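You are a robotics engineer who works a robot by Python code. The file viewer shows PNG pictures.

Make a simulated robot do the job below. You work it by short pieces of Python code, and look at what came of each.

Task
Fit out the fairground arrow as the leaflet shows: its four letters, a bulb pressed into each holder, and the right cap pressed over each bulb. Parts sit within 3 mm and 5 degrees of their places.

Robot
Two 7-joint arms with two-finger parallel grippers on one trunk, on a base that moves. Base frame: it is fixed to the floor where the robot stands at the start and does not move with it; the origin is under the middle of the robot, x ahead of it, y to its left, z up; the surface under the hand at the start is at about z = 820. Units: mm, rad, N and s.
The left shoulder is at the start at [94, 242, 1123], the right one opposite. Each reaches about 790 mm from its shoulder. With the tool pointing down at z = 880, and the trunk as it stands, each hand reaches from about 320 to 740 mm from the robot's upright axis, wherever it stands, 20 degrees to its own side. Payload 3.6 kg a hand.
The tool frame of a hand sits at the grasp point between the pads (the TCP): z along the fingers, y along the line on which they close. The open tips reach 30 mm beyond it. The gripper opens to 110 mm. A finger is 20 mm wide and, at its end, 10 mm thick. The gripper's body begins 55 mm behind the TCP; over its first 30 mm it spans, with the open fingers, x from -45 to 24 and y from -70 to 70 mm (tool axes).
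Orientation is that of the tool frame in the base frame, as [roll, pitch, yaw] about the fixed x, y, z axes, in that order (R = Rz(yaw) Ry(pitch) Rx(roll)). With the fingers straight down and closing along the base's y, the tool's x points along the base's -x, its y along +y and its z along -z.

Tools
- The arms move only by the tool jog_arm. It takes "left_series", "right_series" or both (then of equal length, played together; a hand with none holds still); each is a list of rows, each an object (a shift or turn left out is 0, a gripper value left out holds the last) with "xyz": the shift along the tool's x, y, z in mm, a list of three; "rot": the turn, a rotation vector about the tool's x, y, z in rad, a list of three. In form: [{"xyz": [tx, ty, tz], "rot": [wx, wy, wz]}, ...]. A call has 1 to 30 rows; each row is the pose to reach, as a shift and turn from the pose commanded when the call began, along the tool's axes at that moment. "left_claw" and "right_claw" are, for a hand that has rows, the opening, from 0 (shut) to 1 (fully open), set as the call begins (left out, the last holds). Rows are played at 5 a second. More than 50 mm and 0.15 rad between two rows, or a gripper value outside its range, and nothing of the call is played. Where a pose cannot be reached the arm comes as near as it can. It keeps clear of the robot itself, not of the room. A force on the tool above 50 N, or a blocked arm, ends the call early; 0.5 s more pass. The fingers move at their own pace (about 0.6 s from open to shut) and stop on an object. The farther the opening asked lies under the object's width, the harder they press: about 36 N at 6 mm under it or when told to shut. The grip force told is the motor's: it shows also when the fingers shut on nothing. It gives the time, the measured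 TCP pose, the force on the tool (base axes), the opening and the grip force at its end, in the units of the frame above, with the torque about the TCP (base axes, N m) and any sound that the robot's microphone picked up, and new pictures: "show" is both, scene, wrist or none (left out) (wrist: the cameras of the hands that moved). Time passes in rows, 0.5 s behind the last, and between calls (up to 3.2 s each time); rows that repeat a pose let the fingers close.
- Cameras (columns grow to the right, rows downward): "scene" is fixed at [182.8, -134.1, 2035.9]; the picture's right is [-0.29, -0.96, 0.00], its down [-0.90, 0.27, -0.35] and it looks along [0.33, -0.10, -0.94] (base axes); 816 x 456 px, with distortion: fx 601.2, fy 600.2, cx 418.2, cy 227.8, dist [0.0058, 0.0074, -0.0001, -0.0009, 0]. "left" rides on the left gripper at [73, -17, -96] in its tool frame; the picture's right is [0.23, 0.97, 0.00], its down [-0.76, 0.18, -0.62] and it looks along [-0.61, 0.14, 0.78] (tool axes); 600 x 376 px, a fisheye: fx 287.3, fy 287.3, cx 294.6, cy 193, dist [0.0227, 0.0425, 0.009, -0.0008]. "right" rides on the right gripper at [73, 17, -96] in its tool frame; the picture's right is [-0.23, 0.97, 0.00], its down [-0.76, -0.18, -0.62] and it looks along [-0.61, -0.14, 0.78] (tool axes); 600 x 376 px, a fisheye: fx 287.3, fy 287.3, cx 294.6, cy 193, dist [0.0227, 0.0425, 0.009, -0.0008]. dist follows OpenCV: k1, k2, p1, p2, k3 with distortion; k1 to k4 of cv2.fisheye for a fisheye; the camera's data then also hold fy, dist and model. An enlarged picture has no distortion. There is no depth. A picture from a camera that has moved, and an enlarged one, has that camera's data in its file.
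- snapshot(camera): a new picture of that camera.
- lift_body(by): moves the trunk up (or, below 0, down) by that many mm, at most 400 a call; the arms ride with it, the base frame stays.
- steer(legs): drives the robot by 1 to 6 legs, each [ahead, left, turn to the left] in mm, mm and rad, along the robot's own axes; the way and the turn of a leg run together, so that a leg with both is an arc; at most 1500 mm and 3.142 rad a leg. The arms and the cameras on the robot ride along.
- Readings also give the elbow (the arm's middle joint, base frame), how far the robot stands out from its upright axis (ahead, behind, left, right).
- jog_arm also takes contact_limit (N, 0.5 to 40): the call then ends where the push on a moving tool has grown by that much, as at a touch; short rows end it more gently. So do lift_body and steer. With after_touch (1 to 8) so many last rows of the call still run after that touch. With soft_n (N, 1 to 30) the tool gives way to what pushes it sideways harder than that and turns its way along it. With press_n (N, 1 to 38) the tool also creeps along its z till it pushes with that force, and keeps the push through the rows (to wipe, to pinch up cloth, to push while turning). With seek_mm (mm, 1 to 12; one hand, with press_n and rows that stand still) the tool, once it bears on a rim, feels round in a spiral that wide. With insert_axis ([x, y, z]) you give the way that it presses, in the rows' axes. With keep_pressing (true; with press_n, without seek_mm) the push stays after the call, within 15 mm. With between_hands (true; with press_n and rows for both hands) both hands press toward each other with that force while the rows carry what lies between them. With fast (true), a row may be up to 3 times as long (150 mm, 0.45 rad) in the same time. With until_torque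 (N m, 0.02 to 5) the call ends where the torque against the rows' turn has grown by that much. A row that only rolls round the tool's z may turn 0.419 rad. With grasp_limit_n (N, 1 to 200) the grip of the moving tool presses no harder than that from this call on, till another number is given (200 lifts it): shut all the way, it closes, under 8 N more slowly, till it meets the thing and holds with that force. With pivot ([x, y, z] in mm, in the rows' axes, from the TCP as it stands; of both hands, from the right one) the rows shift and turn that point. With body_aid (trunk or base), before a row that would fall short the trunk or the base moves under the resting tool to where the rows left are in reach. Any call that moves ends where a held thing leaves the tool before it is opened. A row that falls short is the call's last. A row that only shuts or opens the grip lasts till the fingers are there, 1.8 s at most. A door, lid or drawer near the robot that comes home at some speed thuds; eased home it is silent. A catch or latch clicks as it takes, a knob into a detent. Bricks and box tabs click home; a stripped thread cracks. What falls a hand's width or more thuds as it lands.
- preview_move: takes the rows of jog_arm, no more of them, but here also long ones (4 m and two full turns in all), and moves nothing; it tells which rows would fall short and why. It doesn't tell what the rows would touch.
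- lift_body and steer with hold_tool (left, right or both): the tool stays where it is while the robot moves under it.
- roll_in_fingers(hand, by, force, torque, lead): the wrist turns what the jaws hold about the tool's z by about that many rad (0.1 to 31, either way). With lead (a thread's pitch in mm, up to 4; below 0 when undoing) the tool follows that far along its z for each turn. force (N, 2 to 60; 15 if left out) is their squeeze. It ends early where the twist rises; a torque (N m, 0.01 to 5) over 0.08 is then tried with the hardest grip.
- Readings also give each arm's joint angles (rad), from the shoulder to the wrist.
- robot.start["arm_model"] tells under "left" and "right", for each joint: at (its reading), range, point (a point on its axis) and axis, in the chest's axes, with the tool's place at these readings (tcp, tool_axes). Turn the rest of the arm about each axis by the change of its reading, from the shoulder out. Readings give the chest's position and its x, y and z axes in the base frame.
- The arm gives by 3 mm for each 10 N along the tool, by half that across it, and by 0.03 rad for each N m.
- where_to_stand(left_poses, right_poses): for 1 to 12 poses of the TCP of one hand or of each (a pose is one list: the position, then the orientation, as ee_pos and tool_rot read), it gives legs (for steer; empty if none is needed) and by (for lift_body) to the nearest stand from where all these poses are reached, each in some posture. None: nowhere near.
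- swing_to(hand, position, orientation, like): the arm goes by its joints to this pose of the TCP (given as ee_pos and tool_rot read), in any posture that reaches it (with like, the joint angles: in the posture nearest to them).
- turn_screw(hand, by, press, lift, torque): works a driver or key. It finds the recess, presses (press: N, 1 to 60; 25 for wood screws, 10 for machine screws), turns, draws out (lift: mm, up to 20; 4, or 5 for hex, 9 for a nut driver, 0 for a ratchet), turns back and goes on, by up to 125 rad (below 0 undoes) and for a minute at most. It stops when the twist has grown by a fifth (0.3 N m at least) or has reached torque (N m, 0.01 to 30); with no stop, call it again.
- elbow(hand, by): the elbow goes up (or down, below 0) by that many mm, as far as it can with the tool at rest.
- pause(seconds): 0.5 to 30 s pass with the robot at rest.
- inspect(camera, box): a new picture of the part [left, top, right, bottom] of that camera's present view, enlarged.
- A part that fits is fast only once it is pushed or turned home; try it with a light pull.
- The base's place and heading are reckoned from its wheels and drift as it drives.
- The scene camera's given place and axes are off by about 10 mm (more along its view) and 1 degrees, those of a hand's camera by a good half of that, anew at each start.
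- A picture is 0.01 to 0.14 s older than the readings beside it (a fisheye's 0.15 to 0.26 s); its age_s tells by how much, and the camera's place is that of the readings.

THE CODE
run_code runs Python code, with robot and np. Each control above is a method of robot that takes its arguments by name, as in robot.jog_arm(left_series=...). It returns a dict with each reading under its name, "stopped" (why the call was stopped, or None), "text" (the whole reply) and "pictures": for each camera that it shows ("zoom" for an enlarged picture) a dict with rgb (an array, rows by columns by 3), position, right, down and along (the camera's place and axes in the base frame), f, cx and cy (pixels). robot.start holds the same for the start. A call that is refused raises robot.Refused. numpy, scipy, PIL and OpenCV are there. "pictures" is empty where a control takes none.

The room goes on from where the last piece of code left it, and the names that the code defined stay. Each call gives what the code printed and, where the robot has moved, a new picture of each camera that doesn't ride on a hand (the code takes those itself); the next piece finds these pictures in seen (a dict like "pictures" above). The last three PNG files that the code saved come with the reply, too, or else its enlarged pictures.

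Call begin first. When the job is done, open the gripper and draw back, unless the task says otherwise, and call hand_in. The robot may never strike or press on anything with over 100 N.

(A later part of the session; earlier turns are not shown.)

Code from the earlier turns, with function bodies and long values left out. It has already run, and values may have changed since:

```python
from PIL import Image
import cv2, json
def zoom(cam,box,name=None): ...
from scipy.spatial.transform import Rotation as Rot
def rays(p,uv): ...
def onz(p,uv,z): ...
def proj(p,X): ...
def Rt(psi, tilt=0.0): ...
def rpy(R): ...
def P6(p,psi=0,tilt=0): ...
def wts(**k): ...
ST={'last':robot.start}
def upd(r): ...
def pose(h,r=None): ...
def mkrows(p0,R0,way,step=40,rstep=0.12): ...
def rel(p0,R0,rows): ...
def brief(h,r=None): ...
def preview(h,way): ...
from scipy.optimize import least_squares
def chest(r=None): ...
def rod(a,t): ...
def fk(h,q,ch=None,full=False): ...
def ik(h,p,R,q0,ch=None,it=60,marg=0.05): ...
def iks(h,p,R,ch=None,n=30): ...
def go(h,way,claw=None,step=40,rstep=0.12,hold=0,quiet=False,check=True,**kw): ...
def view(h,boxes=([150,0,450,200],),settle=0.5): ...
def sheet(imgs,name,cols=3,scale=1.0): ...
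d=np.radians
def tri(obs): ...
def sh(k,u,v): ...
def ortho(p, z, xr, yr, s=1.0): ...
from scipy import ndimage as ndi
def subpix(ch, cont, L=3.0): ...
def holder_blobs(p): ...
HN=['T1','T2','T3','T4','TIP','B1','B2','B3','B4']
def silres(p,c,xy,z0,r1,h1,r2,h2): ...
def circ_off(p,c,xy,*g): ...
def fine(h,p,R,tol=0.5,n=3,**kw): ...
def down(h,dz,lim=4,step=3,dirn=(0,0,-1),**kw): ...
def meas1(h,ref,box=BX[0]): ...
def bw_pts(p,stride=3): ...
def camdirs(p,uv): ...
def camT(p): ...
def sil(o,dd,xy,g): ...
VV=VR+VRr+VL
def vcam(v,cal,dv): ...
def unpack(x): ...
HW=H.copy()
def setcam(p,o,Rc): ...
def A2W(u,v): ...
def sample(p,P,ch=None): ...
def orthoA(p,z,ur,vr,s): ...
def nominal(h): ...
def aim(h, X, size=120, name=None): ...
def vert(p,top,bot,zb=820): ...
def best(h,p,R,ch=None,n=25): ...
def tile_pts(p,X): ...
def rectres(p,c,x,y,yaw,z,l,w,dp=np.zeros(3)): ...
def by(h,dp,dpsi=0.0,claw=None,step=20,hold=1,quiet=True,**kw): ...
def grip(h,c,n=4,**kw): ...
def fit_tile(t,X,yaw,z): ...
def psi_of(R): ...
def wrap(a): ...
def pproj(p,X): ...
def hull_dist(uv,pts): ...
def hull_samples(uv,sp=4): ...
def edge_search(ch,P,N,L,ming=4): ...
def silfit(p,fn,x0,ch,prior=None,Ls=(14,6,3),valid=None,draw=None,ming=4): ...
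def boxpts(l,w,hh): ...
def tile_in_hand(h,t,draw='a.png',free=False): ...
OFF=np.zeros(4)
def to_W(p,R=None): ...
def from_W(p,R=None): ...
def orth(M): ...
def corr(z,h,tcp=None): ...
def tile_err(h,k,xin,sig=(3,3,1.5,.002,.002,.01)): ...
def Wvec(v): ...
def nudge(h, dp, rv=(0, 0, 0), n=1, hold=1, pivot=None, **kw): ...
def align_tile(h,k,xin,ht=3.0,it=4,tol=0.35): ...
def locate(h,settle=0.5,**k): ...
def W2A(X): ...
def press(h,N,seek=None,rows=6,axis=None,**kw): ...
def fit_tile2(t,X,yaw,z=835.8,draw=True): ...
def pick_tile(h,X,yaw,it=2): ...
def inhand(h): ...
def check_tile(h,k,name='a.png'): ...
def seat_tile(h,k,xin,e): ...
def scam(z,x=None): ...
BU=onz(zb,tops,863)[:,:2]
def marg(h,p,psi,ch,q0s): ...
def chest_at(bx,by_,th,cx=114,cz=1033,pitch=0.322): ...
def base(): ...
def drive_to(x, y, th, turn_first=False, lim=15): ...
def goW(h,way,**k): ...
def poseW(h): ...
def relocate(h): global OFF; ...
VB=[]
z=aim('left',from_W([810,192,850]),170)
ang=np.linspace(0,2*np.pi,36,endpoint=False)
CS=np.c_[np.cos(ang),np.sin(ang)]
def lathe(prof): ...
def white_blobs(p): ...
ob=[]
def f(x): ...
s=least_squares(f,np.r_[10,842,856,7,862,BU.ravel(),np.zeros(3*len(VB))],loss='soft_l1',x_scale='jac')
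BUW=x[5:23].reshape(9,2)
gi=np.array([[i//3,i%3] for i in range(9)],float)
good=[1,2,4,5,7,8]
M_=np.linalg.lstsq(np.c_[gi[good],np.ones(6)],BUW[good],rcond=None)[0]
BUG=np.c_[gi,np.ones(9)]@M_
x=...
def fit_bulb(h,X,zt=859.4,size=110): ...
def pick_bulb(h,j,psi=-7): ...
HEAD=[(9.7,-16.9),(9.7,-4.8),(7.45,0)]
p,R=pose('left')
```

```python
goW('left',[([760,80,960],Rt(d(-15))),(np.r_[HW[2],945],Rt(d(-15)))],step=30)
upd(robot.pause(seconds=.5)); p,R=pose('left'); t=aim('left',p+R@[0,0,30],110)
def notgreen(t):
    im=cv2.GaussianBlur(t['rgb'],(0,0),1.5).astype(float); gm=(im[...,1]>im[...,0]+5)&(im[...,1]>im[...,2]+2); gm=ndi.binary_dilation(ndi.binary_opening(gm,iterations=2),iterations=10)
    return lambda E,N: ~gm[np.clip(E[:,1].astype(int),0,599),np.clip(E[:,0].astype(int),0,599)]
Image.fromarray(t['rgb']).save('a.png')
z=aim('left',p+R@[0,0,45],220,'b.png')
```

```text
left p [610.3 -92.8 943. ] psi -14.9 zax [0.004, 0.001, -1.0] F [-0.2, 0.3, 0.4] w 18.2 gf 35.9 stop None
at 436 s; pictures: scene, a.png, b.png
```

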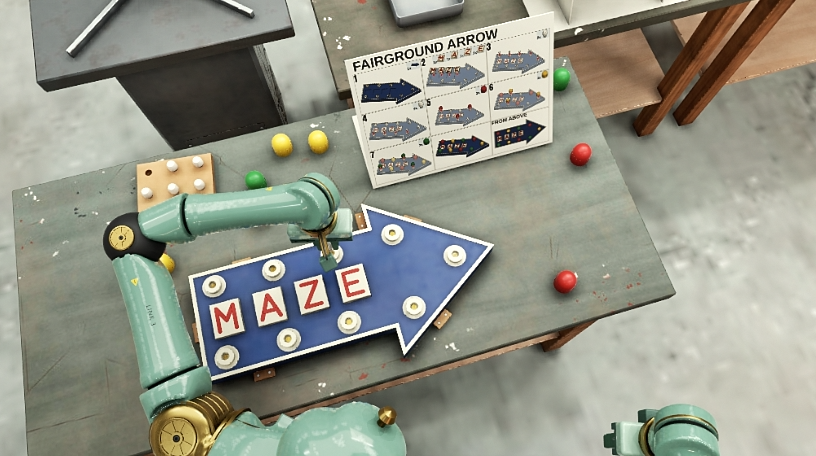

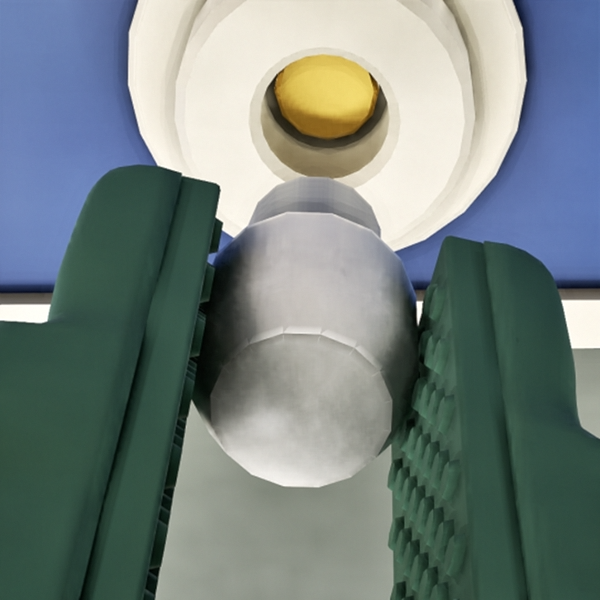

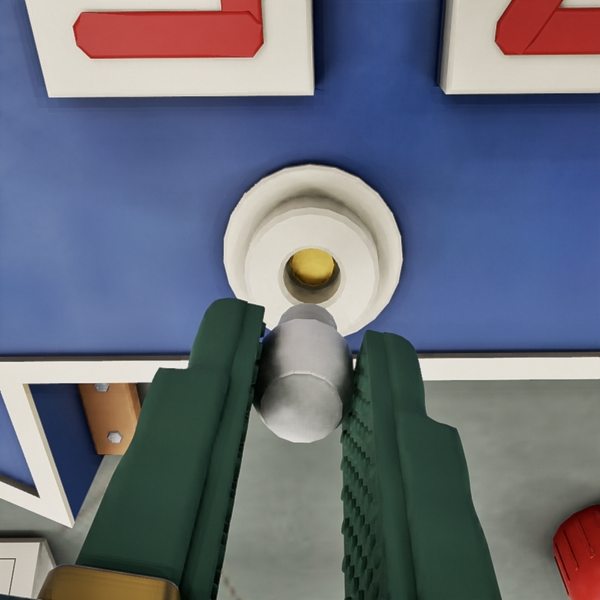

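```python
def col_edge(im,P,N,L,ming=3):
    s=np.arange(-L,L+.01,.5); Q=P[:,None,:]+s[None,:,None]*N[:,None,:]
    v=np.stack([ndi.map_coordinates(im[...,c],[Q[...,1],Q[...,0]],order=1,mode='nearest') for c in range(3)],-1)
    g=np.linalg.norm(np.gradient(ndi.gaussian_filter1d(v,1.2,axis=1),axis=1),axis=2)*2
    k=g.argmax(1); ok=(g.max(1)>ming)&(k>0)&(k<len(s)-1); k=np.clip(k,1,len(s)-2); i=np.arange(len(k))
    a,b,c=g[i,k-1],g[i,k],g[i,k+1]; off=s[k]+0.25*(a-c)/np.minimum(a-2*b+c,-1e-6)
    return P+off[:,None]*N,ok
def arcfit(t,arcs_fn,x0,prior,Ls=(16,8,4),valid=None):
    # arcs_fn(x) -> list of (n,3) point arrays, each an arc sampled in order
    im=t['rgb'].astype(np.float32); x=np.array(x0,float); x00=x.copy()
    for L in Ls:
        A=[pproj(t,a) for a in arcs_fn(x)]; P=np.concatenate(A)
        T=np.concatenate([np.gradient(a,axis=0) for a in A]); T/=np.linalg.norm(T,axis=1,keepdims=True); N=np.c_[T[:,1],-T[:,0]]
        E,ok=col_edge(im,P,N,L)
        ok&=(E[:,0]>2)&(E[:,1]>2)&(E[:,0]<im.shape[1]-3)&(E[:,1]<im.shape[0]-3)
        if valid is not None: ok&=valid(E,N)
        def f(x):
            e=((pproj(t,np.concatenate(arcs_fn(x)))-E)*N).sum(1)[ok]
            return np.r_[np.sign(e)*np.sqrt(np.log1p((e/max(1.5,L/4))**2))*0.7,(x-x00)/prior]
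        x=least_squares(f,x,x_scale='jac').x
    P=pproj(t,np.concatenate(arcs_fn(x))); e=((P-E)*N).sum(1)[ok]
    o=t['rgb'].copy()
    for u,v in E[ok]: cv2.circle(o,(int(round(u)),int(round(v))),2,(255,0,255),-1)
    for a in arcs_fn(x): cv2.polylines(o,[np.round(pproj(t,a)*16).astype(np.int32)],False,(0,255,255),1,cv2.LINE_AA,4)
    t['dbg']=o
    return x,np.median(np.abs(e)),int(ok.sum())
def arc(r,z,a0,a1,n=30):
    a=np.radians(np.linspace(a0,a1,n)); return np.c_[r*np.cos(a),r*np.sin(a),np.full(n,z)]
STEM=[6.3,34.0]
def bulb_in_hand(h,free=False,z0=15.5,t=None):
    if t is None:
        upd(robot.pause(seconds=.5)); p,R=pose(h); t=aim(h,p+R@[0,0,30],110)
    p,R=t['tcp']; ac=-8.5 if h=='left' else 11.5
    def fn(x):
        rs,ls=(x[5:7] if free else STEM); Q=Rot.from_rotvec([x[3],x[4],0]).as_matrix()
        return [p+(x[:3]+a@Q.T)@R.T for a in (arc(7.45,0,ac+110,ac+250),arc(9.7,16.9,ac-50,ac+50),arc(rs,ls,ac-55,ac+55))]
    x0=[0,-0.24 if h=='left' else 0.2,z0,0,0]+(STEM if free else []); pr=[2,.5,1,.01,.003 if free else .04]+([1,6] if free else [])
    x,e,n=arcfit(t,fn,x0,np.array(pr),Ls=(22,10,5),valid=notgreen(t)); ST['t']=t
    ls=x[6] if free else STEM[1]; tip=x[:3]+Rot.from_rotvec([x[3],x[4],0]).as_matrix()@[0,0,ls]
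    print('bulb top',x[:3],'tilt',np.degrees(x[3:5]),x[5:],'tip',tip,'med %.2f n %d'%(e,n))
    return x,tip
x,tip=bulb_in_hand('left',free=True,t=t); Image.fromarray(t['dbg']).save('a.png')
pw,Rw=locate('left'); tw=corr(t,'left',(pw,Rw))
x2,e,n=arcfit(tw,lambda x:[arc(x[2],x[3],0,360,60)+np.r_[x[:2],0]],[*HW[2],6.9,871.5],np.array([.2,.2,1,2]),Ls=(8,4,3)); print('hole',x2[:2]-HW[2],x2[2:],e,n)
sheet([t['dbg'],tw['dbg']],'a.png',2)
```

```text
bulb top [-0.99 -0.09 16.02] tilt [-0.12 -0.01] [ 6.34 31.83] tip [-1.   -0.02 47.85] med 0.49 n 70
  locate left p [610.39 -93.07 942.64] corr [ 0.38  1.13 -0.36] [ 0.    0.06 -0.04] rms 0.13 sd [0.1  0.05 0.05] {'T1': 72, 'T2': 175, 'T3': 193, 'T4': 78, 'B2': 38, 'B3': 43, 'B4': 3}
hole [0.06 0.47] [  6.98 871.85] 0.22876138092843862 60
at 436 s; pictures: scene, a.png
```

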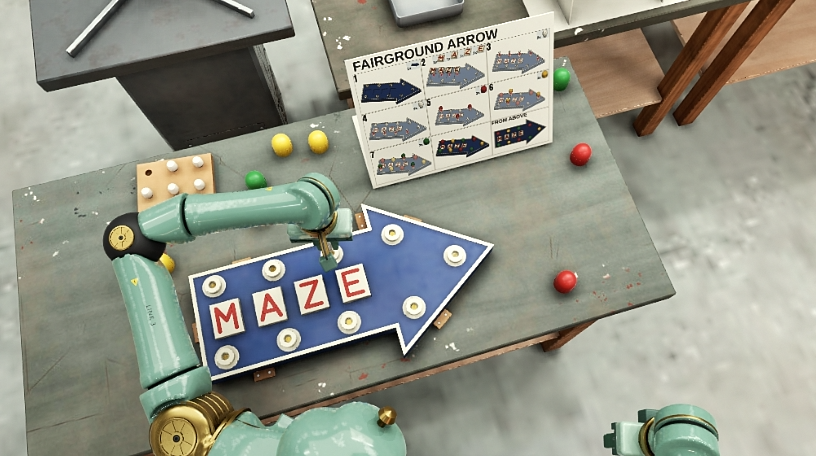

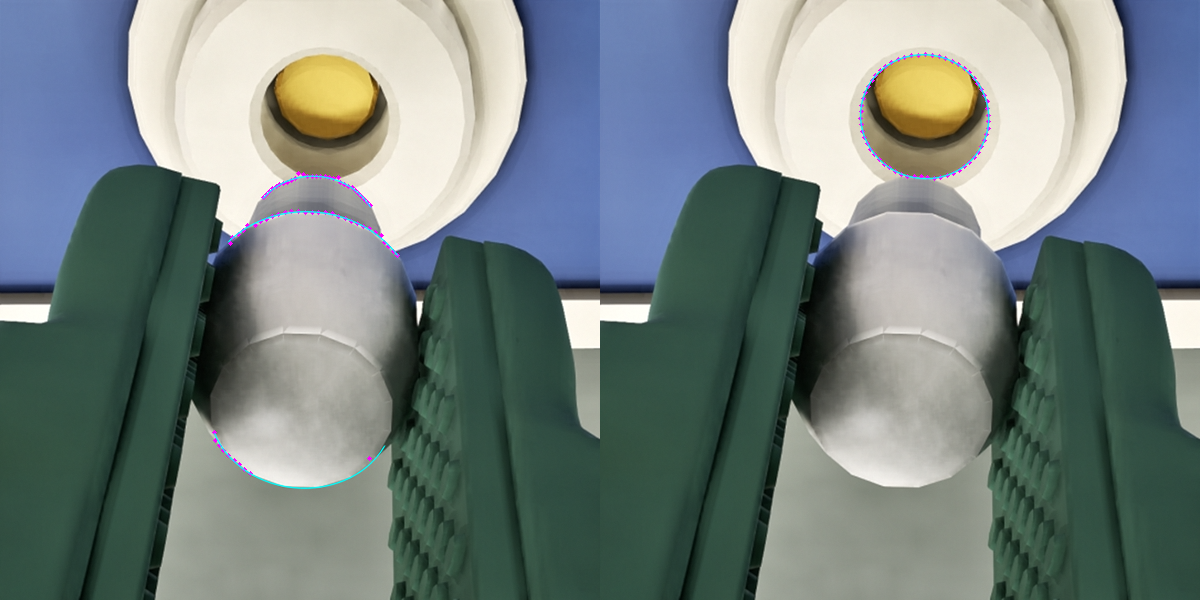

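```python
def notgreen(t):
    im=cv2.GaussianBlur(t['rgb'],(0,0),1.5).astype(float); gm=(im[...,1]>1.2*im[...,0]+2)&(im[...,1]>im[...,2]+2); gm=ndi.binary_dilation(ndi.binary_opening(gm,iterations=2),iterations=10)
    return lambda E,N: ~gm[np.clip(E[:,1].astype(int),0,599),np.clip(E[:,0].astype(int),0,599)]
x,tip=bulb_in_hand('left',free=True,t=t); STEM=[x[5],x[6]]
def pt_err(h,j,tip,**k):
    pw,Rw=locate(h,**k); T=pw+Rw@tip; e=np.r_[HW[j]-T[:2],T[2]]
    print('  to',HN[j],e[:2],'z %.1f'%e[2],'lean',np.degrees(Rw[:2,2])); return e,Rw
def align_pt(h,j,tip,zt,it=4,tol=0.6,axis=None):
    for i in range(it):
        e,Rw=pt_err(h,j,tip)
        if (np.linalg.norm(e[:2])<tol and abs(e[2]-zt)<2) or i==it-1: break
        lev=np.cross(Rw@(np.array([0,0,1.]) if axis is None else axis),[0,0,-1])
        gain=1 if i==0 else 0.75
        nudge(h,np.r_[e[:2]*gain,(zt-e[2]) if abs(e[2]-zt)>1 else 0],lev*(np.linalg.norm(lev)>0.006),pivot=tip)
    return e
e=align_pt('left',2,tip,876)
p,R=pose('left'); t1=aim('left',p+R@[0,0,38],130)
r=down('left',e[2]-859,lim=6,step=1.2)
e,_=pt_err('left',2,tip)
p,R=pose('left'); t2=aim('left',p+R@[0,0,38],130); sheet([t1['rgb'],t2['rgb']],'a.png',2)
```

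```text
bulb top [-1.11 -0.1  16.27] tilt [-0.18 -0.02] [ 6.35 31.82] tip [-1.12 -0.   48.08] med 0.50 n 89
  locate left p [610.37 -93.06 942.63] corr [ 0.35  1.13 -0.37] [-0.    0.03 -0.04] rms 0.13 sd [0.11 0.05 0.05] {'T1': 74, 'T2': 175, 'T3': 197, 'T4': 78, 'B2': 27, 'B3': 42, 'B4': 3}
  to T3 [-2.95  0.07] z 894.6 lean [0.22 0.03]
  locate left p [607.38 -91.71 924.71] corr [1.77 0.69 0.41] [-0.02 -0.01 -0.02] rms 0.12 sd [0.09 0.05 0.04] {'T1': 60, 'T2': 155, 'T3': 164, 'T4': 85, 'B2': 19, 'B3': 29}
  to T3 [ 0.01 -1.27] z 876.6 lean [0.25 0.01]
  locate left p [607.1  -92.37 924.64] corr [ 0.98  1.22 -0.06] [ 0.01 -0.02 -0.04] rms 0.13 sd [0.09 0.05 0.04] {'T1': 59, 'T2': 152, 'T3': 160, 'T4': 85, 'B2': 17, 'B3': 30}
  to T3 [ 0.28 -0.62] z 876.6 lean [0.26 0.03]
  locate left p [607.46 -92.85 925.14] corr [ 1.54  1.54 -0.26] [ 0.   -0.03 -0.04] rms 0.12 sd [0.09 0.05 0.04] {'T1': 61, 'T2': 155, 'T3': 162, 'T4': 85, 'B2': 17, 'B3': 29}
  to T3 [-0.08 -0.14] z 877.1 lean [0.27 0.03]
left p [607.7 -93.6 913. ] psi -14.9 zax [0.002, -0.001, -1.0] F [3.3, 0.1, 0.5] w 18.2 gf 36.1 stop stopped in row 16 (left hand): the force on the tool changed by as much as was asked; the commanded pose now lies on the row's line, as far along as the tool got
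  locate left p [607.63 -92.79 912.4 ] corr [ 0.71  2.51 -0.6 ] [0.08 0.01 0.02] rms 0.14 sd [0.09 0.05 0.04] {'T1': 45, 'T2': 149, 'T3': 153, 'T4': 90}
  to T3 [-0.19 -0.17] z 864.3 lean [ 0.2  -0.01]
at 445 s; pictures: scene, a.png
```

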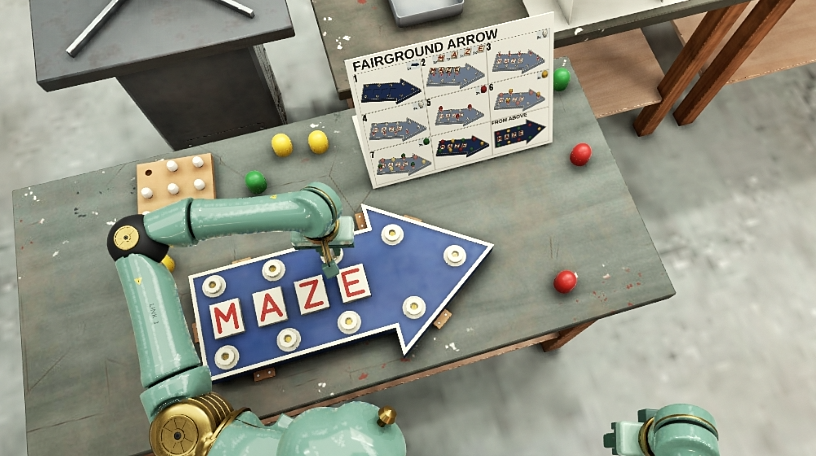

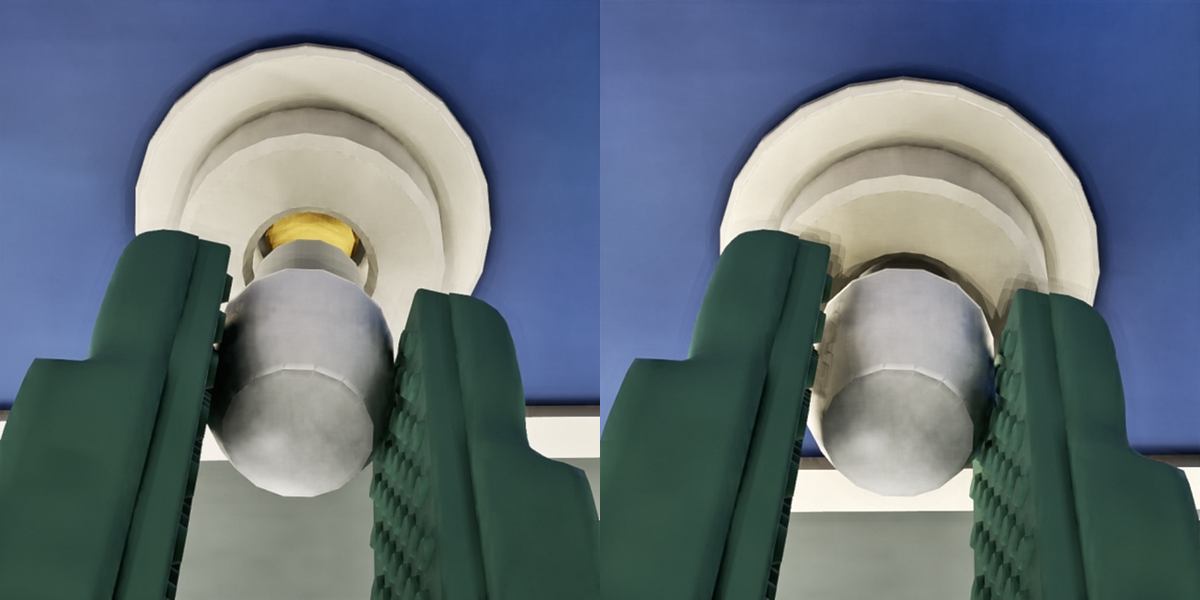

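```python
for N in (12,22,32):
    r=press('left',N,rows=12); print([ (k,v) for k,v in r.items() if 'sound' in k.lower() or 'heard' in k.lower()])
    pw,Rw=locate('left',settle=0.5); x,tp=bulb_in_hand('left'); print(N,'tip z',(pw+Rw@tp))
print(r['text'])
p,R=pose('left'); t2=aim('left',p+R@[0,0,38],130,'a.png')
```

```text
left p [607.7 -93.6 913. ] psi -14.9 zax [0.006, -0.002, -1.0] F [3.9, 1.3, 14.1] w 18.2 gf 36.0 stop None
   > left joints allow a turn about the tool's z of: [5.76, -1.396]
[]
  locate left p [607.58 -92.74 912.38] corr [ 0.66  2.55 -0.62] [0.03 0.02 0.03] rms 0.14 sd [0.09 0.05 0.04] {'T1': 41, 'T2': 151, 'T3': 154, 'T4': 90}
bulb top [ 1.34 -0.4  13.47] tilt [-0.63 -5.13] [] tip [-1.51 -0.05 45.16] med 0.68 n 87
12 tip z [609.27 -93.25 867.23]
left p [607.5 -93.5 913. ] psi -14.9 zax [0.01, -0.003, -1.0] F [3.8, 2.3, 20.7] w 18.2 gf 36.1 stop None
   > left joints allow a turn about the tool's z of: [5.76, -1.396]
[]
  locate left p [607.4  -92.7  912.36] corr [ 0.68  2.5  -0.64] [ 0.02  0.01 -0.  ] rms 0.14 sd [0.09 0.05 0.04] {'T1': 32, 'T2': 142, 'T3': 155, 'T4': 90}
bulb top [ 1.29 -0.41 13.46] tilt [-0.67 -5.02] [] tip [-1.49 -0.04 45.15] med 0.74 n 88
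22 tip z [609.3  -93.25 867.22]
left p [607.3 -93.5 912.8] psi -14.8 zax [0.018, -0.007, -1.0] F [5.8, 2.4, 30.0] w 18.2 gf 36.4 stop None
   > left joints allow a turn about the tool's z of: [5.76, -1.396]
[]
  locate left p [607.17 -92.6  912.17] corr [ 0.65  2.59 -0.63] [-0.01 -0.   -0.06] rms 0.14 sd [0.09 0.05 0.04] {'T1': 29, 'T2': 146, 'T3': 154, 'T4': 90}
bulb top [ 1.2  -0.42 13.21] tilt [-0.78 -4.68] [] tip [-1.4   0.01 44.92] med 0.74 n 87
32 tip z [609.33 -93.24 867.28]
clock: 454.7
left_ee_pos: [607.3, -93.5, 912.8]
left_tool_rot: [-3.139, 0.019, 2.883]
left_wrist_force: [5.8, 2.4, 30.0]
left_mean force: [4.38, 3.47, 31.06]
left_wrist_torque: [0.07, -0.18, 0.01]
left_grip_width: 18.2
left_grip_force: 36.4
left_joint angles: [2.115, 0.88, -1.681, 1.941, 2.349, -1.93, 2.152]
left_elbow: [639.2, 196.1, 1092.8]
right_ee_pos: [102.3, -482.5, 1003.4]
right_tool_rot: [-3.137, 0.0, 2.754]
right_wrist_force: [-0.7, -0.9, -0.3]
right_mean force: [-0.02, -0.03, -0.08]
right_wrist_torque: [0.01, 0.02, 0.03]
right_grip_width: 63.5
right_grip_force: 0.0
right_joint angles: [2.84, 1.443, -2.061, 2.101, 2.88, -2.475, 1.309]
right_elbow: [-163.3, -442.4, 1090.7]
left joints allow a turn about the tool's z of: [5.76, -1.396]
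trunk travel left (down, up): [-161.0, 602.0]
robot x, y, heading: [74.0, 82.1, -0.734]
stands out: [563.0, 297.0, 530.0, 616.0]
chest position: [153.8, 9.1, 1047.4]
chest axes: [[0.7099, -0.6383, -0.2976], [0.6687, 0.7435, 0.0003], [0.2211, -0.1992, 0.9547]]
at 456 s; pictures: scene, a.png
```

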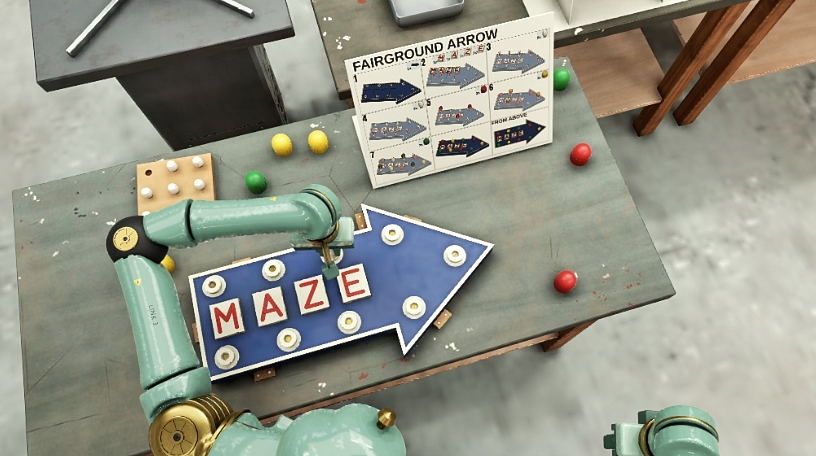

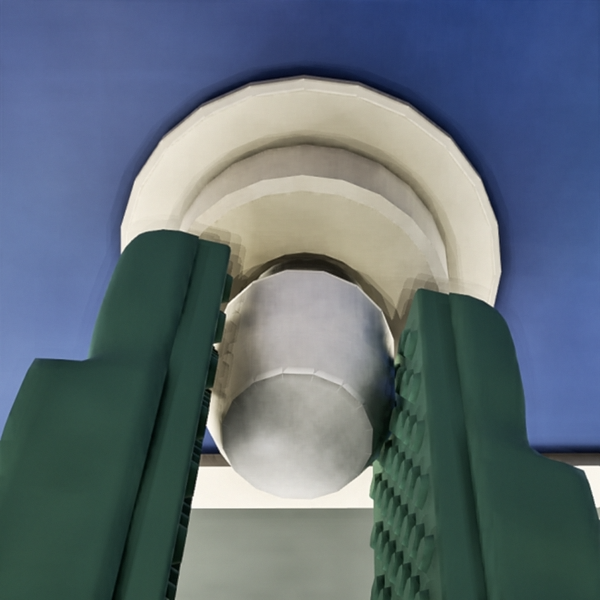

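```python
r=press('left',2,rows=10)
pw,Rw=locate('left')
r=down('left',4,lim=3,step=0.4,dirn=(0,0,1)); print(r.get('left_mean force'))
r=upd(robot.pause(seconds=1)); print(r['left_mean force'])
pw,Rw=locate('left')
# brass contact height
obs=[]
for v in VV:
    p=v['P']
    for j in (1,2,6,7):
        X=np.r_[HW[j],863]; dd=X-p['position']; 
        if dd@p['along']<50: continue
        an=np.degrees(np.arccos(-dd[2]/np.linalg.norm(dd))); uv=pproj(p,X[None])[0]
        if an<9 and 30<uv[0]<570 and 30<uv[1]<570:
            im=p['rgb'].astype(float); m=(im[...,0]>1.45*im[...,2]+10); yy,xx=np.mgrid[:600,:600]; m&=(xx-uv[0])**2+(yy-uv[1])**2<25**2
            if m.sum()<30: continue
            c=np.array([xx[m].mean(),yy[m].mean()]); rr=rays(p,c)[0]; o=p['position']; tt=((X-o)[:2]@rr[:2])/(rr[:2]@rr[:2])
            print(HN[j],'angle %.1f'%an,'z %.1f'%(o+tt*rr)[2],'r %.1f'%(np.sqrt(m.sum()/np.pi)/p['f']*(dd@p['along'])*np.sqrt(dd@p['along']/np.linalg.norm(dd))))
```

```text
left p [607.5 -93.5 912.8] psi -14.9 zax [0.012, -0.005, -1.0] F [3.7, 0.0, 0.3] w 18.2 gf 36.0 stop None
   > left joints allow a turn about the tool's z of: [5.76, -1.396]
  locate left p [607.34 -92.69 912.19] corr [ 0.73  2.5  -0.61] [ 0.02 -0.02 -0.1 ] rms 0.13 sd [0.09 0.05 0.04] {'T1': 29, 'T2': 140, 'T3': 156, 'T4': 90}
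left p [607.5 -93.5 912.8] psi -15.0 zax [0.01, -0.005, -1.0] F [2.1, 0.8, -2.9] w 18.2 gf 36.7 stop stopped in row 8 (left hand): the force on the tool changed by as much as was asked; the commanded pose now lies on the row's line, as far along as the tool got
None
[1.55, 0.86, -1.4]
  locate left p [607.59 -92.65 912.23] corr [ 0.77  2.54 -0.67] [ 0.11 -0.03 -0.09] rms 0.14 sd [0.09 0.05 0.04] {'T1': 30, 'T2': 144, 'T3': 155, 'T4': 90}
T3 angle 6.3 z 863.5 r 5.8
at 462 s; pictures: scene, 839_zoom.png, 843_zoom.png, 844_zoom.png
```

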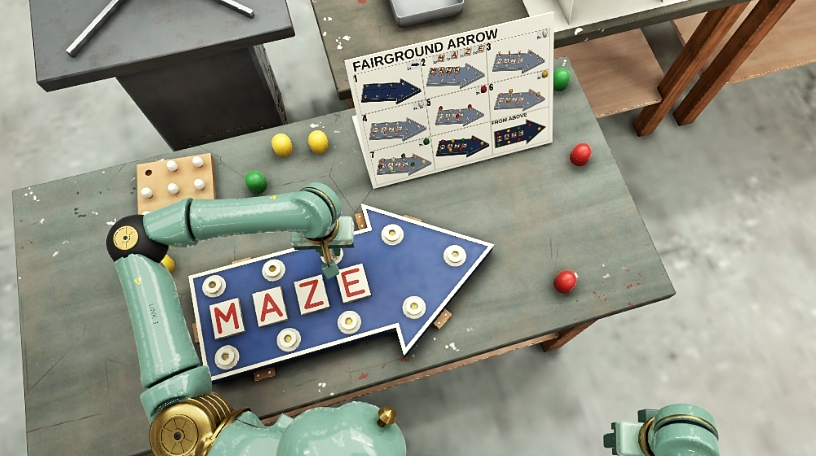

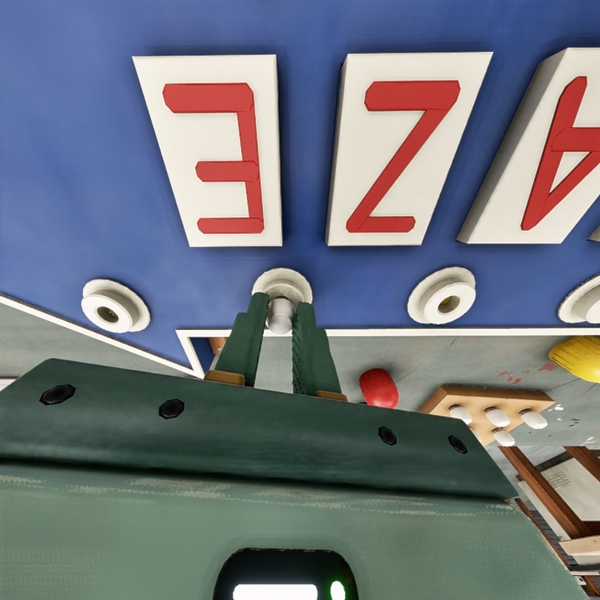

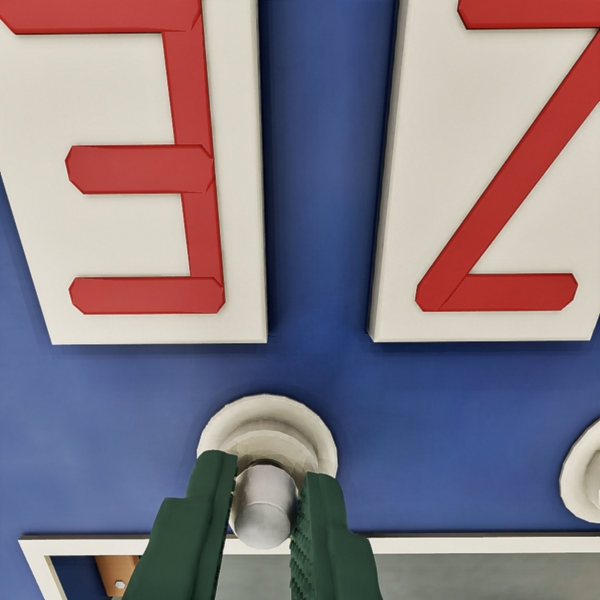

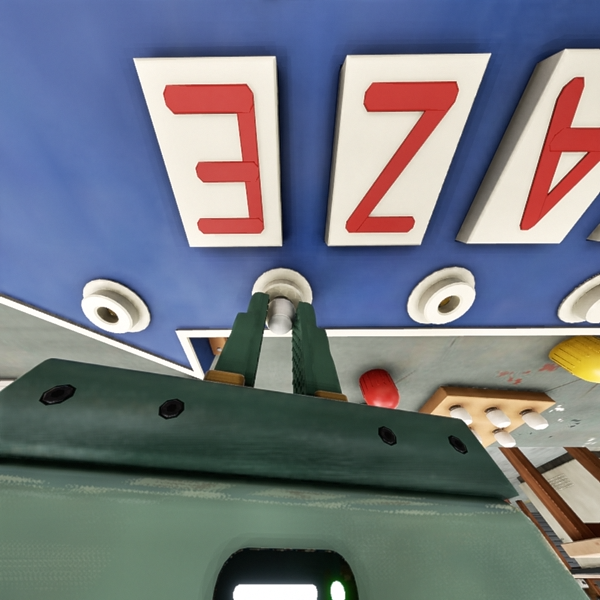

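```python
_upd0=upd
KNOWN=set(robot.start.keys())
def upd(r):
    for k in r:
        if k not in KNOWN and 'mean force' not in k and 'joints allow' not in k and 'first touch' not in k: print('   EXTRA',k,r[k])
    for l in r['text'].split('\n'):
        if any(w in l.lower() for w in ('sound','click','thud','heard','crack','left the tool','slid')): print('   TEXT',l)
    return _upd0(r)
r=down('left',4,lim=5,step=0.4,dirn=(0,0,1))
r=upd(robot.pause(seconds=1)); print(r['left_mean force'])
pw,Rw=locate('left')
r=press('left',22,rows=14); pw,Rw=locate('left',settle=0)
r=press('left',2,rows=10)
grip('left',0.33); nudge('left',[0,0,25],n=3)
pw,Rw=locate('left'); t=aim('left',from_W(np.r_[HW[2],882]),110,'a.png')
```

```text
EXTRA stopped in row 5 (left hand) the force on the tool changed by as much as was asked; the commanded pose now lies on the row's line, as far along as the tool got
left p [607.5 -93.5 912.8] psi -15.0 zax [0.006, -0.006, -1.0] F [2.4, 1.0, -2.0] w 18.2 gf 35.6 stop stopped in row 5 (left hand): the force on the tool changed by as much as was asked; the commanded pose now lies on the row's line, as far along as the tool got
[3.35, 0.06, -1.01]
  locate left p [607.42 -92.6  912.25] corr [ 0.81  2.49 -0.55] [ 0.03 -0.02  0.01] rms 0.14 sd [0.09 0.05 0.04] {'T1': 30, 'T2': 146, 'T3': 155, 'T4': 89}
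left p [607.2 -93.4 912.8] psi -14.9 zax [0.015, -0.01, -1.0] F [5.3, 2.4, 20.5] w 18.2 gf 35.9 stop None
   > left joints allow a turn about the tool's z of: [5.76, -1.396]
  locate left p [607.07 -92.48 912.24] corr [ 0.65  2.61 -0.56] [0.08 0.   0.  ] rms 0.14 sd [0.09 0.05 0.04] {'T1': 29, 'T2': 142, 'T3': 155, 'T4': 90}
left p [607.3 -93.4 912.9] psi -14.9 zax [0.011, -0.007, -1.0] F [4.9, -0.4, 3.2] w 18.2 gf 35.9 stop None
   > left joints allow a turn about the tool's z of: [5.76, -1.396]
left p [606.9 -92.  912.2] psi -14.9 zax [0.011, -0.007, -1.0] F [0.5, 0.4, -0.2] w 35.9 gf 0.0 stop None
  locate left p [606.81 -92.86 937.01] corr [1.09 0.73 0.91] [-0.06 -0.06 -0.15] rms 0.13 sd [0.1  0.05 0.04] {'T1': 62, 'T2': 165, 'T3': 215, 'T4': 78, 'B2': 35, 'B3': 50}
at 474 s; pictures: scene, a.png
```

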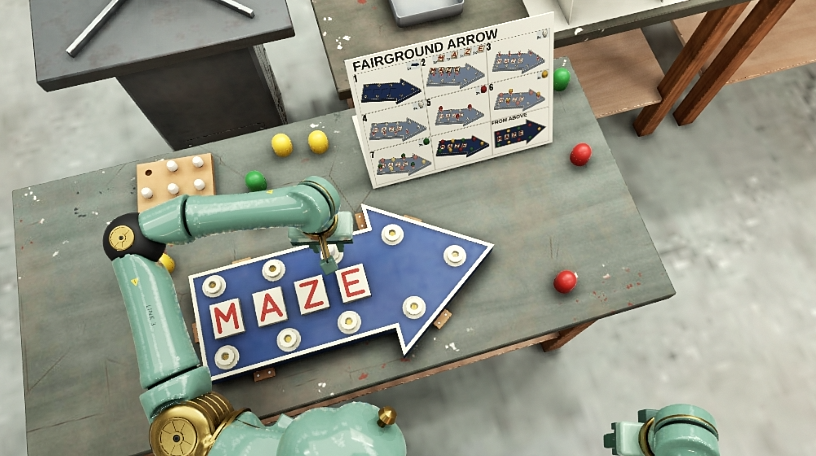

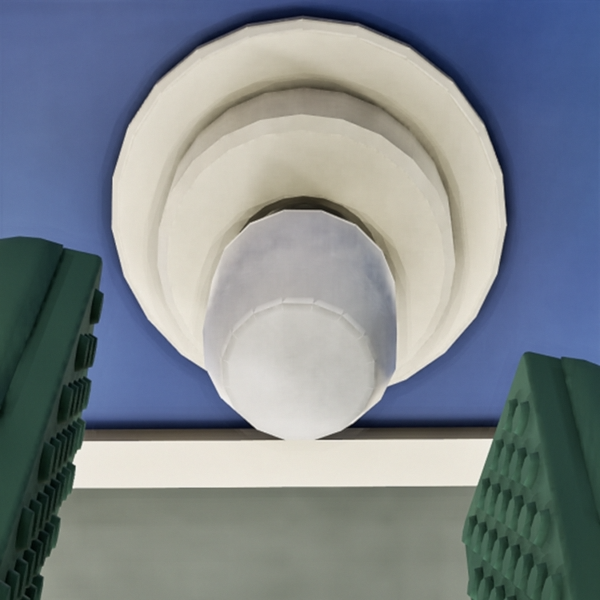

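```python
import copy
x2,e,n=arcfit(tw,lambda x:[arc(x[0],x[1],-75,45,30)+np.r_[HW[2]+[0.06,0.47],0]],[6.98,863],np.array([.05,4]),Ls=(8,4,3)); print('wall bottom',x2,e,n); d1=tw['dbg']
x2,e,n=arcfit(tw,lambda x:[arc(x[0],x[1],-100,70,30)+np.r_[HW[2]+[0.06,0.47],0]],[6,864],np.array([1,4]),Ls=(8,4,3)); print('brass',x2,e,n); d2=tw['dbg']
def seated_bulb(h,j):
    pw,Rw=locate(h); t=corr(aim(h,from_W(np.r_[HW[j],885]),110),h,(pw,Rw))
    v=t['position'][:2]-HW[j]; ac=np.degrees(np.arctan2(v[1],v[0]))
    fn=lambda x:[a+x for a in (arc(7.45,0,ac+110,ac+250),arc(9.7,-16.9,ac-60,ac+60))]
    x,e,n=arcfit(t,fn,np.r_[HW[j],896],np.array([.15,.15,3]),Ls=(20,10,5),valid=notgreen(t)); ST['t']=t
    print('seated',HN[j],x[:2]-HW[j],'top z %.2f'%x[2],'med %.2f'%e,n); return x
seated_bulb('left',2)
sheet([d1,d2,ST['t']['dbg']],'a.png',3,0.8)
```

```text
wall bottom [  6.98 863.45] 0.23207997851186202 30
brass [  5.75 863.58] 0.5344355959502225 30
  locate left p [606.87 -92.82 936.91] corr [1.15 0.78 0.91] [-0.06 -0.02 -0.13] rms 0.14 sd [0.09 0.05 0.04] {'T1': 67, 'T2': 170, 'T3': 214, 'T4': 79, 'B2': 43, 'B3': 49, 'B4': 2}
seated T3 [0.04 0.16] top z 896.64 med 0.61 60
at 474 s; pictures: scene, a.png
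```

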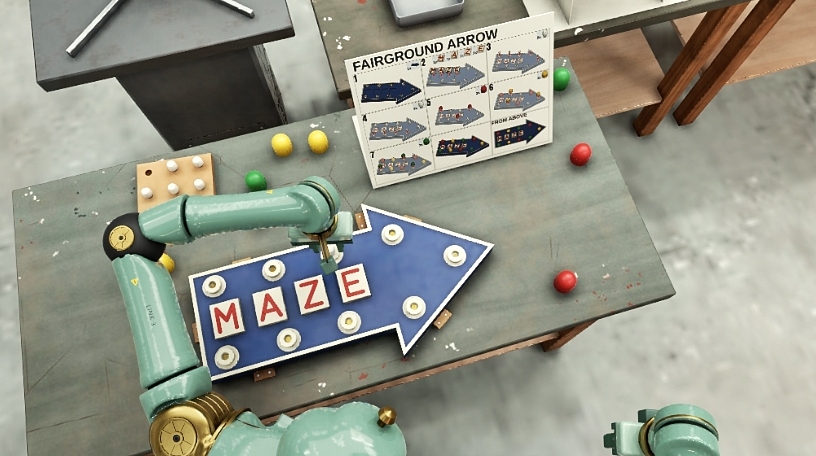

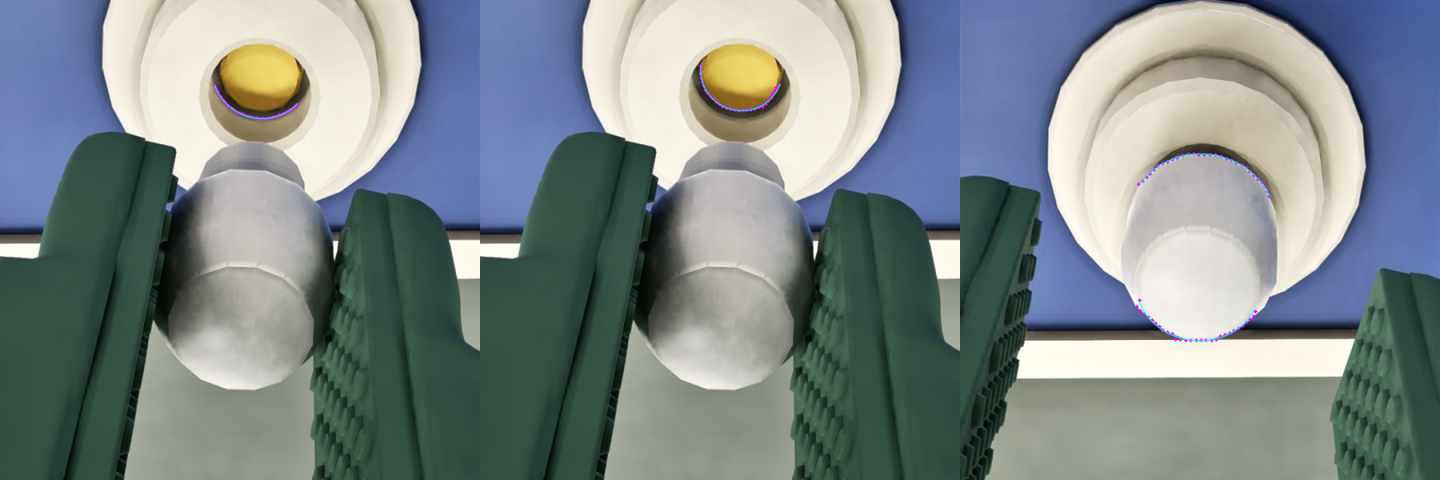

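```python
KNOWN|={'stopped'}
def upd(r):
    for l in r['text'].split('\n'):
        if any(w in l.lower() for w in ('sound','click','thud','heard','crack','left the tool','slid')): print('   TEXT',l)
    return _upd0(r)
_l1=locate
import io,contextlib
def qlocate(h,**k):
    with contextlib.redirect_stdout(io.StringIO()): out=_l1(h,**k)
    L=ST['loc']
    if L['rms']>0.22 or L['n']<150 or L['sd'][:3].max()>0.4: print('  LOC WEAK rms %.2f n %d'%(L['rms'],L['n']),L['sd'][:3])
    return out
locate=qlocate
def press(h,N,seek=None,rows=6,axis=None,quiet=False,**kw):
    a={h+'_series':[{'xyz':[0,0,0]}]*rows,'press_n':N}
    if seek: a['seek_mm']=seek
    if axis is not None: a['insert_axis']=[float(v) for v in axis]
    r=upd(robot.jog_arm(**a,**kw))
    if not quiet or r['stopped']: print('  press',N,'F',r[h+'_wrist_force'],'z',r[h+'_ee_pos'][2],r['stopped'] or '',r.get('the %s tool went since the first touch'%h,''))
    return r
def get_bulb(h,j,psi=-7):
    pw,Rw=poseW(h)
    goW(h,[(np.r_[pw[:2],max(pw[2],965)],Rw),(np.r_[BUG[j],960],Rt(d(psi))),(np.r_[BUG[j],920],Rt(d(psi)))],claw=0.33,step=30,quiet=True)
    X=from_W(np.r_[BUG[j],0])
    upd(robot.pause(seconds=.5)); x,e,n,t=fit_bulb(h,X,859.8); p,R=pose(h)
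    print('bulb',j,x,'med %.2f n %d'%(e,n),'dp',x[:2]-p[:2]); assert e<2.5 and np.linalg.norm(x[:2]-X[:2])<8
    go(h,(np.r_[x[:2],887.5],Rt(psi_of(R))),step=10,hold=1,quiet=True)
    r=upd(robot.pause(seconds=.5)); x,e,n,t=fit_bulb(h,x,859.8,130); p,R=pose(h); assert e<3
    if np.linalg.norm(x[:2]-p[:2])>1.2: nudge(h,np.r_[x[:2]-p[:2],0])
    r=down(h,p[2]-875.5,lim=4,step=3); assert not r['stopped']
    upd(robot.pause(seconds=.5)); x,e,n,t2=fit_bulb(h,x,859.8,size=150); p,R=pose(h); it=R.T@(x-p); print('top in tool',it)
    if abs(it[1])>1.3 or abs(it[0])>2.5 or abs(it[2]-15.5)>2:
        assert np.linalg.norm(it-[0,0,15.5])<6
        nudge(h,0.8*Rot.from_euler('z',OFF[3]).as_matrix()@R@(it-[0,0,15.5]))
        upd(robot.pause(seconds=.5)); x,e,n,t2=fit_bulb(h,x,859.8,size=150); p,R=pose(h); it=R.T@(x-p); print('top in tool',it)
    ST['dbg']=[t2['dbg']]
    r=grip(h,0.0,5); assert 16<r[h+'_grip_width']<21
    r=down(h,21,lim=8,step=3,dirn=(0,0,1)); assert not r['stopped']
    nudge(h,[0,0,68],n=3)
    return it[2]
def put_bulb(h,j,psi,z0,via=()):
    goW(h,list(via)+[(np.r_[HW[j],965],Rt(d(psi))),(np.r_[HW[j],945],Rt(d(psi)))],step=30,quiet=True)
    x,tip=bulb_in_hand(h,z0=z0); ST['dbg'].append(ST['t']['dbg'])
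    assert np.abs(x[3:5]).max()<d(4) and np.abs(tip[:2]).max()<4
    ax=Rot.from_rotvec([x[3],x[4],0]).as_matrix()[:,2]
    e=align_pt(h,j,tip,876.5)
    assert np.linalg.norm(e[:2])<1.6
    r=down(h,e[2]-860,lim=6,step=1.2)
    e,_=pt_err(h,j,tip)
    if e[2]>868.5:
        r=press(h,10,seek=2); e,_=pt_err(h,j,tip)
        assert e[2]<868.5,'not in the hole'
    return finish_bulb(h,j,tip)
def finish_bulb(h,j,tip):
    press(h,25,rows=16); e0,_=pt_err(h,j,tip,settle=0)
    press(h,2,rows=10,quiet=True)
    r=down(h,4,lim=4,step=0.4,dirn=(0,0,1)); e1,_=pt_err(h,j,tip); held=bool(r['stopped']) and e1[2]-e0[2]<0.6
    print('HELD' if held else 'NOT HELD')
    press(h,15,rows=10,quiet=True); press(h,2,rows=8,quiet=True)
    grip(h,0.33); nudge(h,[0,0,25],n=3)
    x=seated_bulb(h,j); ST['dbg'].append(ST['t']['dbg'])
    nudge(h,[0,0,28],n=2)
    return held and abs(x[2]-896.6)<1.2
z0=get_bulb('left',1); ok=put_bulb('left',1,-15,z0); print(ok)
sheet(ST['dbg'],'a.png',3,0.7)
```

```text
bulb 1 [909.23 188.48 859.29] med 0.55 n 154 dp [-0.37  0.08]
left p [908.8 187.3 875.4] psi -7.3 zax [-0.008, 0.003, -1.0] F [-0.6, 0.8, -0.9] w 35.9 gf 0.0 stop None
top in tool [-0.72 -0.21 16.21]
left p [909.3 187.  875.8] psi -7.3 zax [-0.008, 0.003, -1.0] F [-0.3, 0.2, 0.2] w 18.3 gf 36.0 stop None
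left p [910.6 188.9 898.1] psi -7.3 zax [-0.008, 0.003, -1.0] F [-0.7, -0.2, -0.2] w 18.3 gf 36.2 stop None
bulb top [-0.89 -0.05 17.03] tilt [-0.01 -0.39] [] tip [-1.11 -0.04 48.85] med 0.48 n 89
  to T2 [-0.69 -0.74] z 894.1 lean [ 0.38 -0.19]
  to T2 [-0.74 -0.89] z 876.8 lean [-0.16  0.13]
  to T2 [0.15 0.12] z 877.4 lean [-0.1   0.11]
   TEXT heard: snap
left p [610.   27.9 913.1] psi -14.9 zax [-0.002, 0.003, -1.0] F [3.3, 1.8, 1.6] w 18.3 gf 35.9 stop stopped in row 15 (left hand): the force on the tool changed by as much as was asked; the commanded pose now lies on the row's line, as far along as the tool got
  to T2 [-0.1  -0.12] z 864.3 lean [0.02 0.14]
  press 25 F [6.1, 4.7, 24.7] z 913.0  
  to T2 [-0.3  -0.07] z 864.2 lean [0.48 0.07]
left p [609.9  27.9 913.1] psi -14.8 zax [0.004, 0.001, -1.0] F [1.5, -0.1, -1.3] w 18.3 gf 35.9 stop stopped in row 5 (left hand): the force on the tool changed by as much as was asked; the commanded pose now lies on the row's line, as far along as the tool got
  to T2 [-0.37 -0.1 ] z 864.3 lean [0.31 0.15]
HELD
left p [608.1  27.8 912.8] psi -14.8 zax [0.005, 0.001, -1.0] F [-0.1, 0.8, -0.3] w 36.2 gf 0.0 stop None
seated T2 [0.07 0.17] top z 896.39 med 0.65 60
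True
at 515 s; pictures: scene, a.png
```

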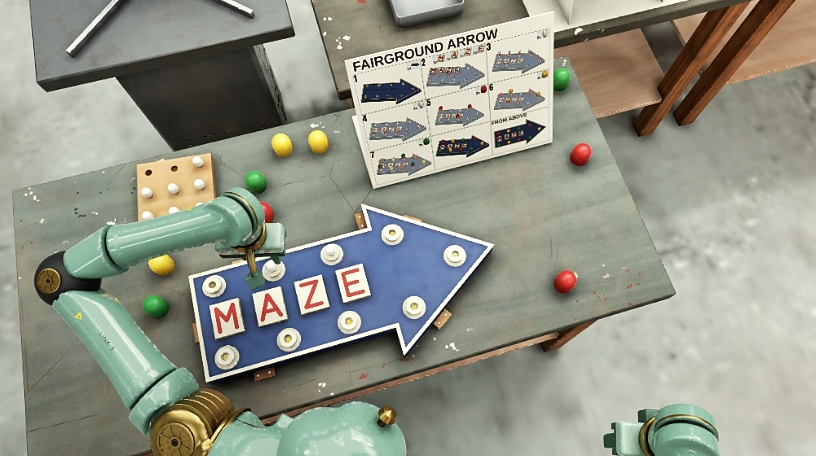

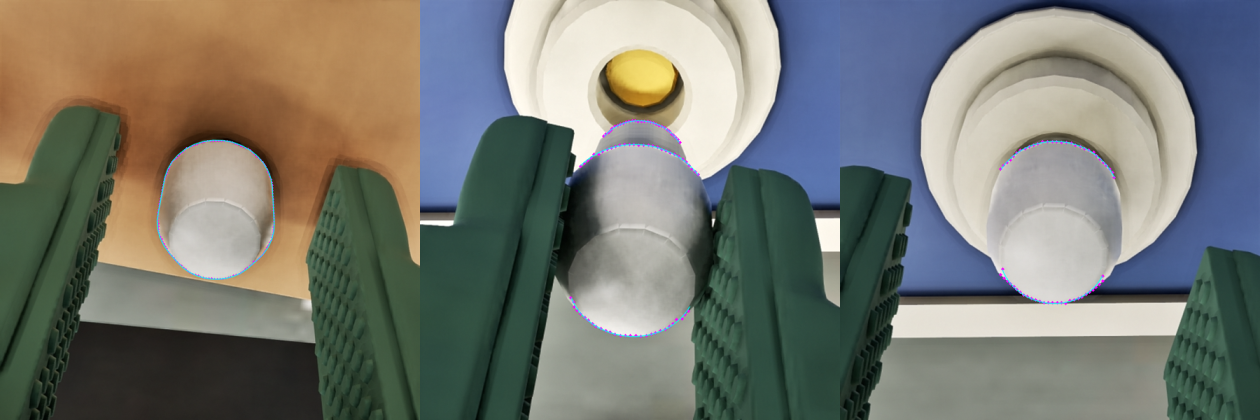

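```python
z0=get_bulb('left',2); ok=put_bulb('left',3,-30,z0,via=[([700,-60,965],Rt(d(-20)))]); print('T4',ok); D1=list(ST['dbg'])
assert ok
z0=get_bulb('left',3); ok=put_bulb('left',4,-70,z0,via=[([680,-60,965],Rt(d(-30)))]); print('TIP',ok)
sheet(D1+ST['dbg'],'a.png',3,0.6)
```

```text
bulb 2 [904.36 132.95 859.62] med 0.54 n 152 dp [-2.04  1.35]
left p [902.9 132.3 877.3] psi -7.4 zax [0.003, 0.008, -1.0] F [0.2, 0.7, -1.0] w 36.2 gf 0.1 stop None
top in tool [-0.51 -0.06 18.07]
top in tool [-0.02  0.29 15.63]
left p [902.  132.4 874.4] psi -7.5 zax [0.003, 0.007, -1.0] F [0.3, 0.8, 0.3] w 18.1 gf 35.8 stop None
left p [903.7 132.9 894.6] psi -7.4 zax [0.003, 0.005, -1.0] F [0.1, -0.4, -0.1] w 18.1 gf 35.7 stop None
bulb top [-1.16 -0.13 15.88] tilt [-0.36  0.07] [] tip [-1.12  0.07 47.7 ] med 0.46 n 89
  to T4 [-3.61  2.4 ] z 900.0 lean [-0.29 -0.15]
  to T4 [-1.46 -0.43] z 874.7 lean [-0.16 -0.26]
  to T4 [0.4  0.45] z 876.9 lean [-0.16 -0.26]
  to T4 [0.32 0.41] z 877.0 lean [-0.18 -0.26]
   TEXT heard: snap
left p [ 612.2 -221.8  911.5] psi -29.7 zax [-0.003, -0.005, -1.0] F [-0.6, 3.7, 1.8] w 18.1 gf 36.2 stop stopped in row 15 (left hand): the force on the tool changed by as much as was asked; the commanded pose now lies on the row's line, as far along as the tool got
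  to T4 [-0.23 -0.07] z 864.4 lean [-0.03 -0.23]
  press 25 F [3.6, 5.1, 23.6] z 911.4  
  to T4 [-0.23 -0.04] z 864.3 lean [ 0.25 -0.38]
left p [ 612.1 -221.7  911.4] psi -29.5 zax [-0.003, -0.004, -1.0] F [1.2, 1.1, -0.9] w 18.1 gf 35.9 stop stopped in row 9 (left hand): the force on the tool changed by as much as was asked; the commanded pose now lies on the row's line, as far along as the tool got
  to T4 [-0.24 -0.09] z 864.3 lean [-0.14 -0.18]
HELD
left p [ 612.4 -223.4  909.3] psi -29.6 zax [-0.0, -0.003, -1.0] F [-0.8, 0.0, 0.1] w 36.3 gf 0.1 stop None
seated T4 [0.09 0.13] top z 896.51 med 0.61 60
T4 True
bulb 3 [861.01 248.41 859.11] med 0.91 n 152 dp [-3.99  2.01]
left p [861.8 247.4 876. ] psi -7.3 zax [0.004, 0.006, -1.0] F [0.3, -0.5, -0.4] w 36.3 gf 0.1 stop None
top in tool [ 0.74  0.45 16.66]
left p [860.8 247.  875.5] psi -7.3 zax [0.004, 0.006, -1.0] F [-0.5, -0.6, 0.2] w 18.0 gf 35.8 stop None
left p [863.  246.6 897.1] psi -7.3 zax [0.004, 0.006, -1.0] F [-0.5, -0.1, 0.2] w 18.0 gf 35.9 stop None
bulb top [ 0.12 -0.06 16.74] tilt [0.12 0.21] [] tip [ 0.24 -0.13 48.56] med 0.44 n 87
  to TIP [0.5  1.64] z 896.7 lean [ 0.19 -0.3 ]
  to TIP [ 0.62 -1.35] z 877.5 lean [-0.14  0.31]
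  to TIP [ 0.25 -0.74] z 875.9 lean [-0.14  0.33]
  to TIP [-0.12  0.14] z 876.1 lean [ 0.14 -0.18]
   TEXT heard: snap
left p [ 531.  -332.8  912.2] psi -70.2 zax [0.005, -0.003, -1.0] F [2.5, 0.3, -0.3] w 18.0 gf 35.9 stop stopped in row 14 (left hand): the force on the tool changed by as much as was asked; the commanded pose now lies on the row's line, as far along as the tool got
  to TIP [-0.18  0.11] z 864.4 lean [ 0.25 -0.16]
  press 25 F [4.5, -3.9, 25.8] z 912.1  
  to TIP [-0.18  0.23] z 864.2 lean [ 0.47 -0.74]
left p [ 531.  -332.6  912.1] psi -70.2 zax [0.004, -0.006, -1.0] F [0.7, -2.8, -2.1] w 18.0 gf 36.3 stop stopped in row 8 (left hand): the force on the tool changed by as much as was asked; the commanded pose now lies on the row's line, as far along as the tool got
  to TIP [-0.16  0.23] z 864.1 lean [ 0.2  -0.36]
HELD
left p [ 531.4 -330.3  910.3] psi -70.3 zax [0.002, -0.001, -1.0] F [0.5, -1.1, 0.0] w 36.1 gf 0.0 stop None
seated TIP [ 0.12 -0.02] top z 896.38 med 0.62 60
TIP True
at 602 s; pictures: scene, a.png
```

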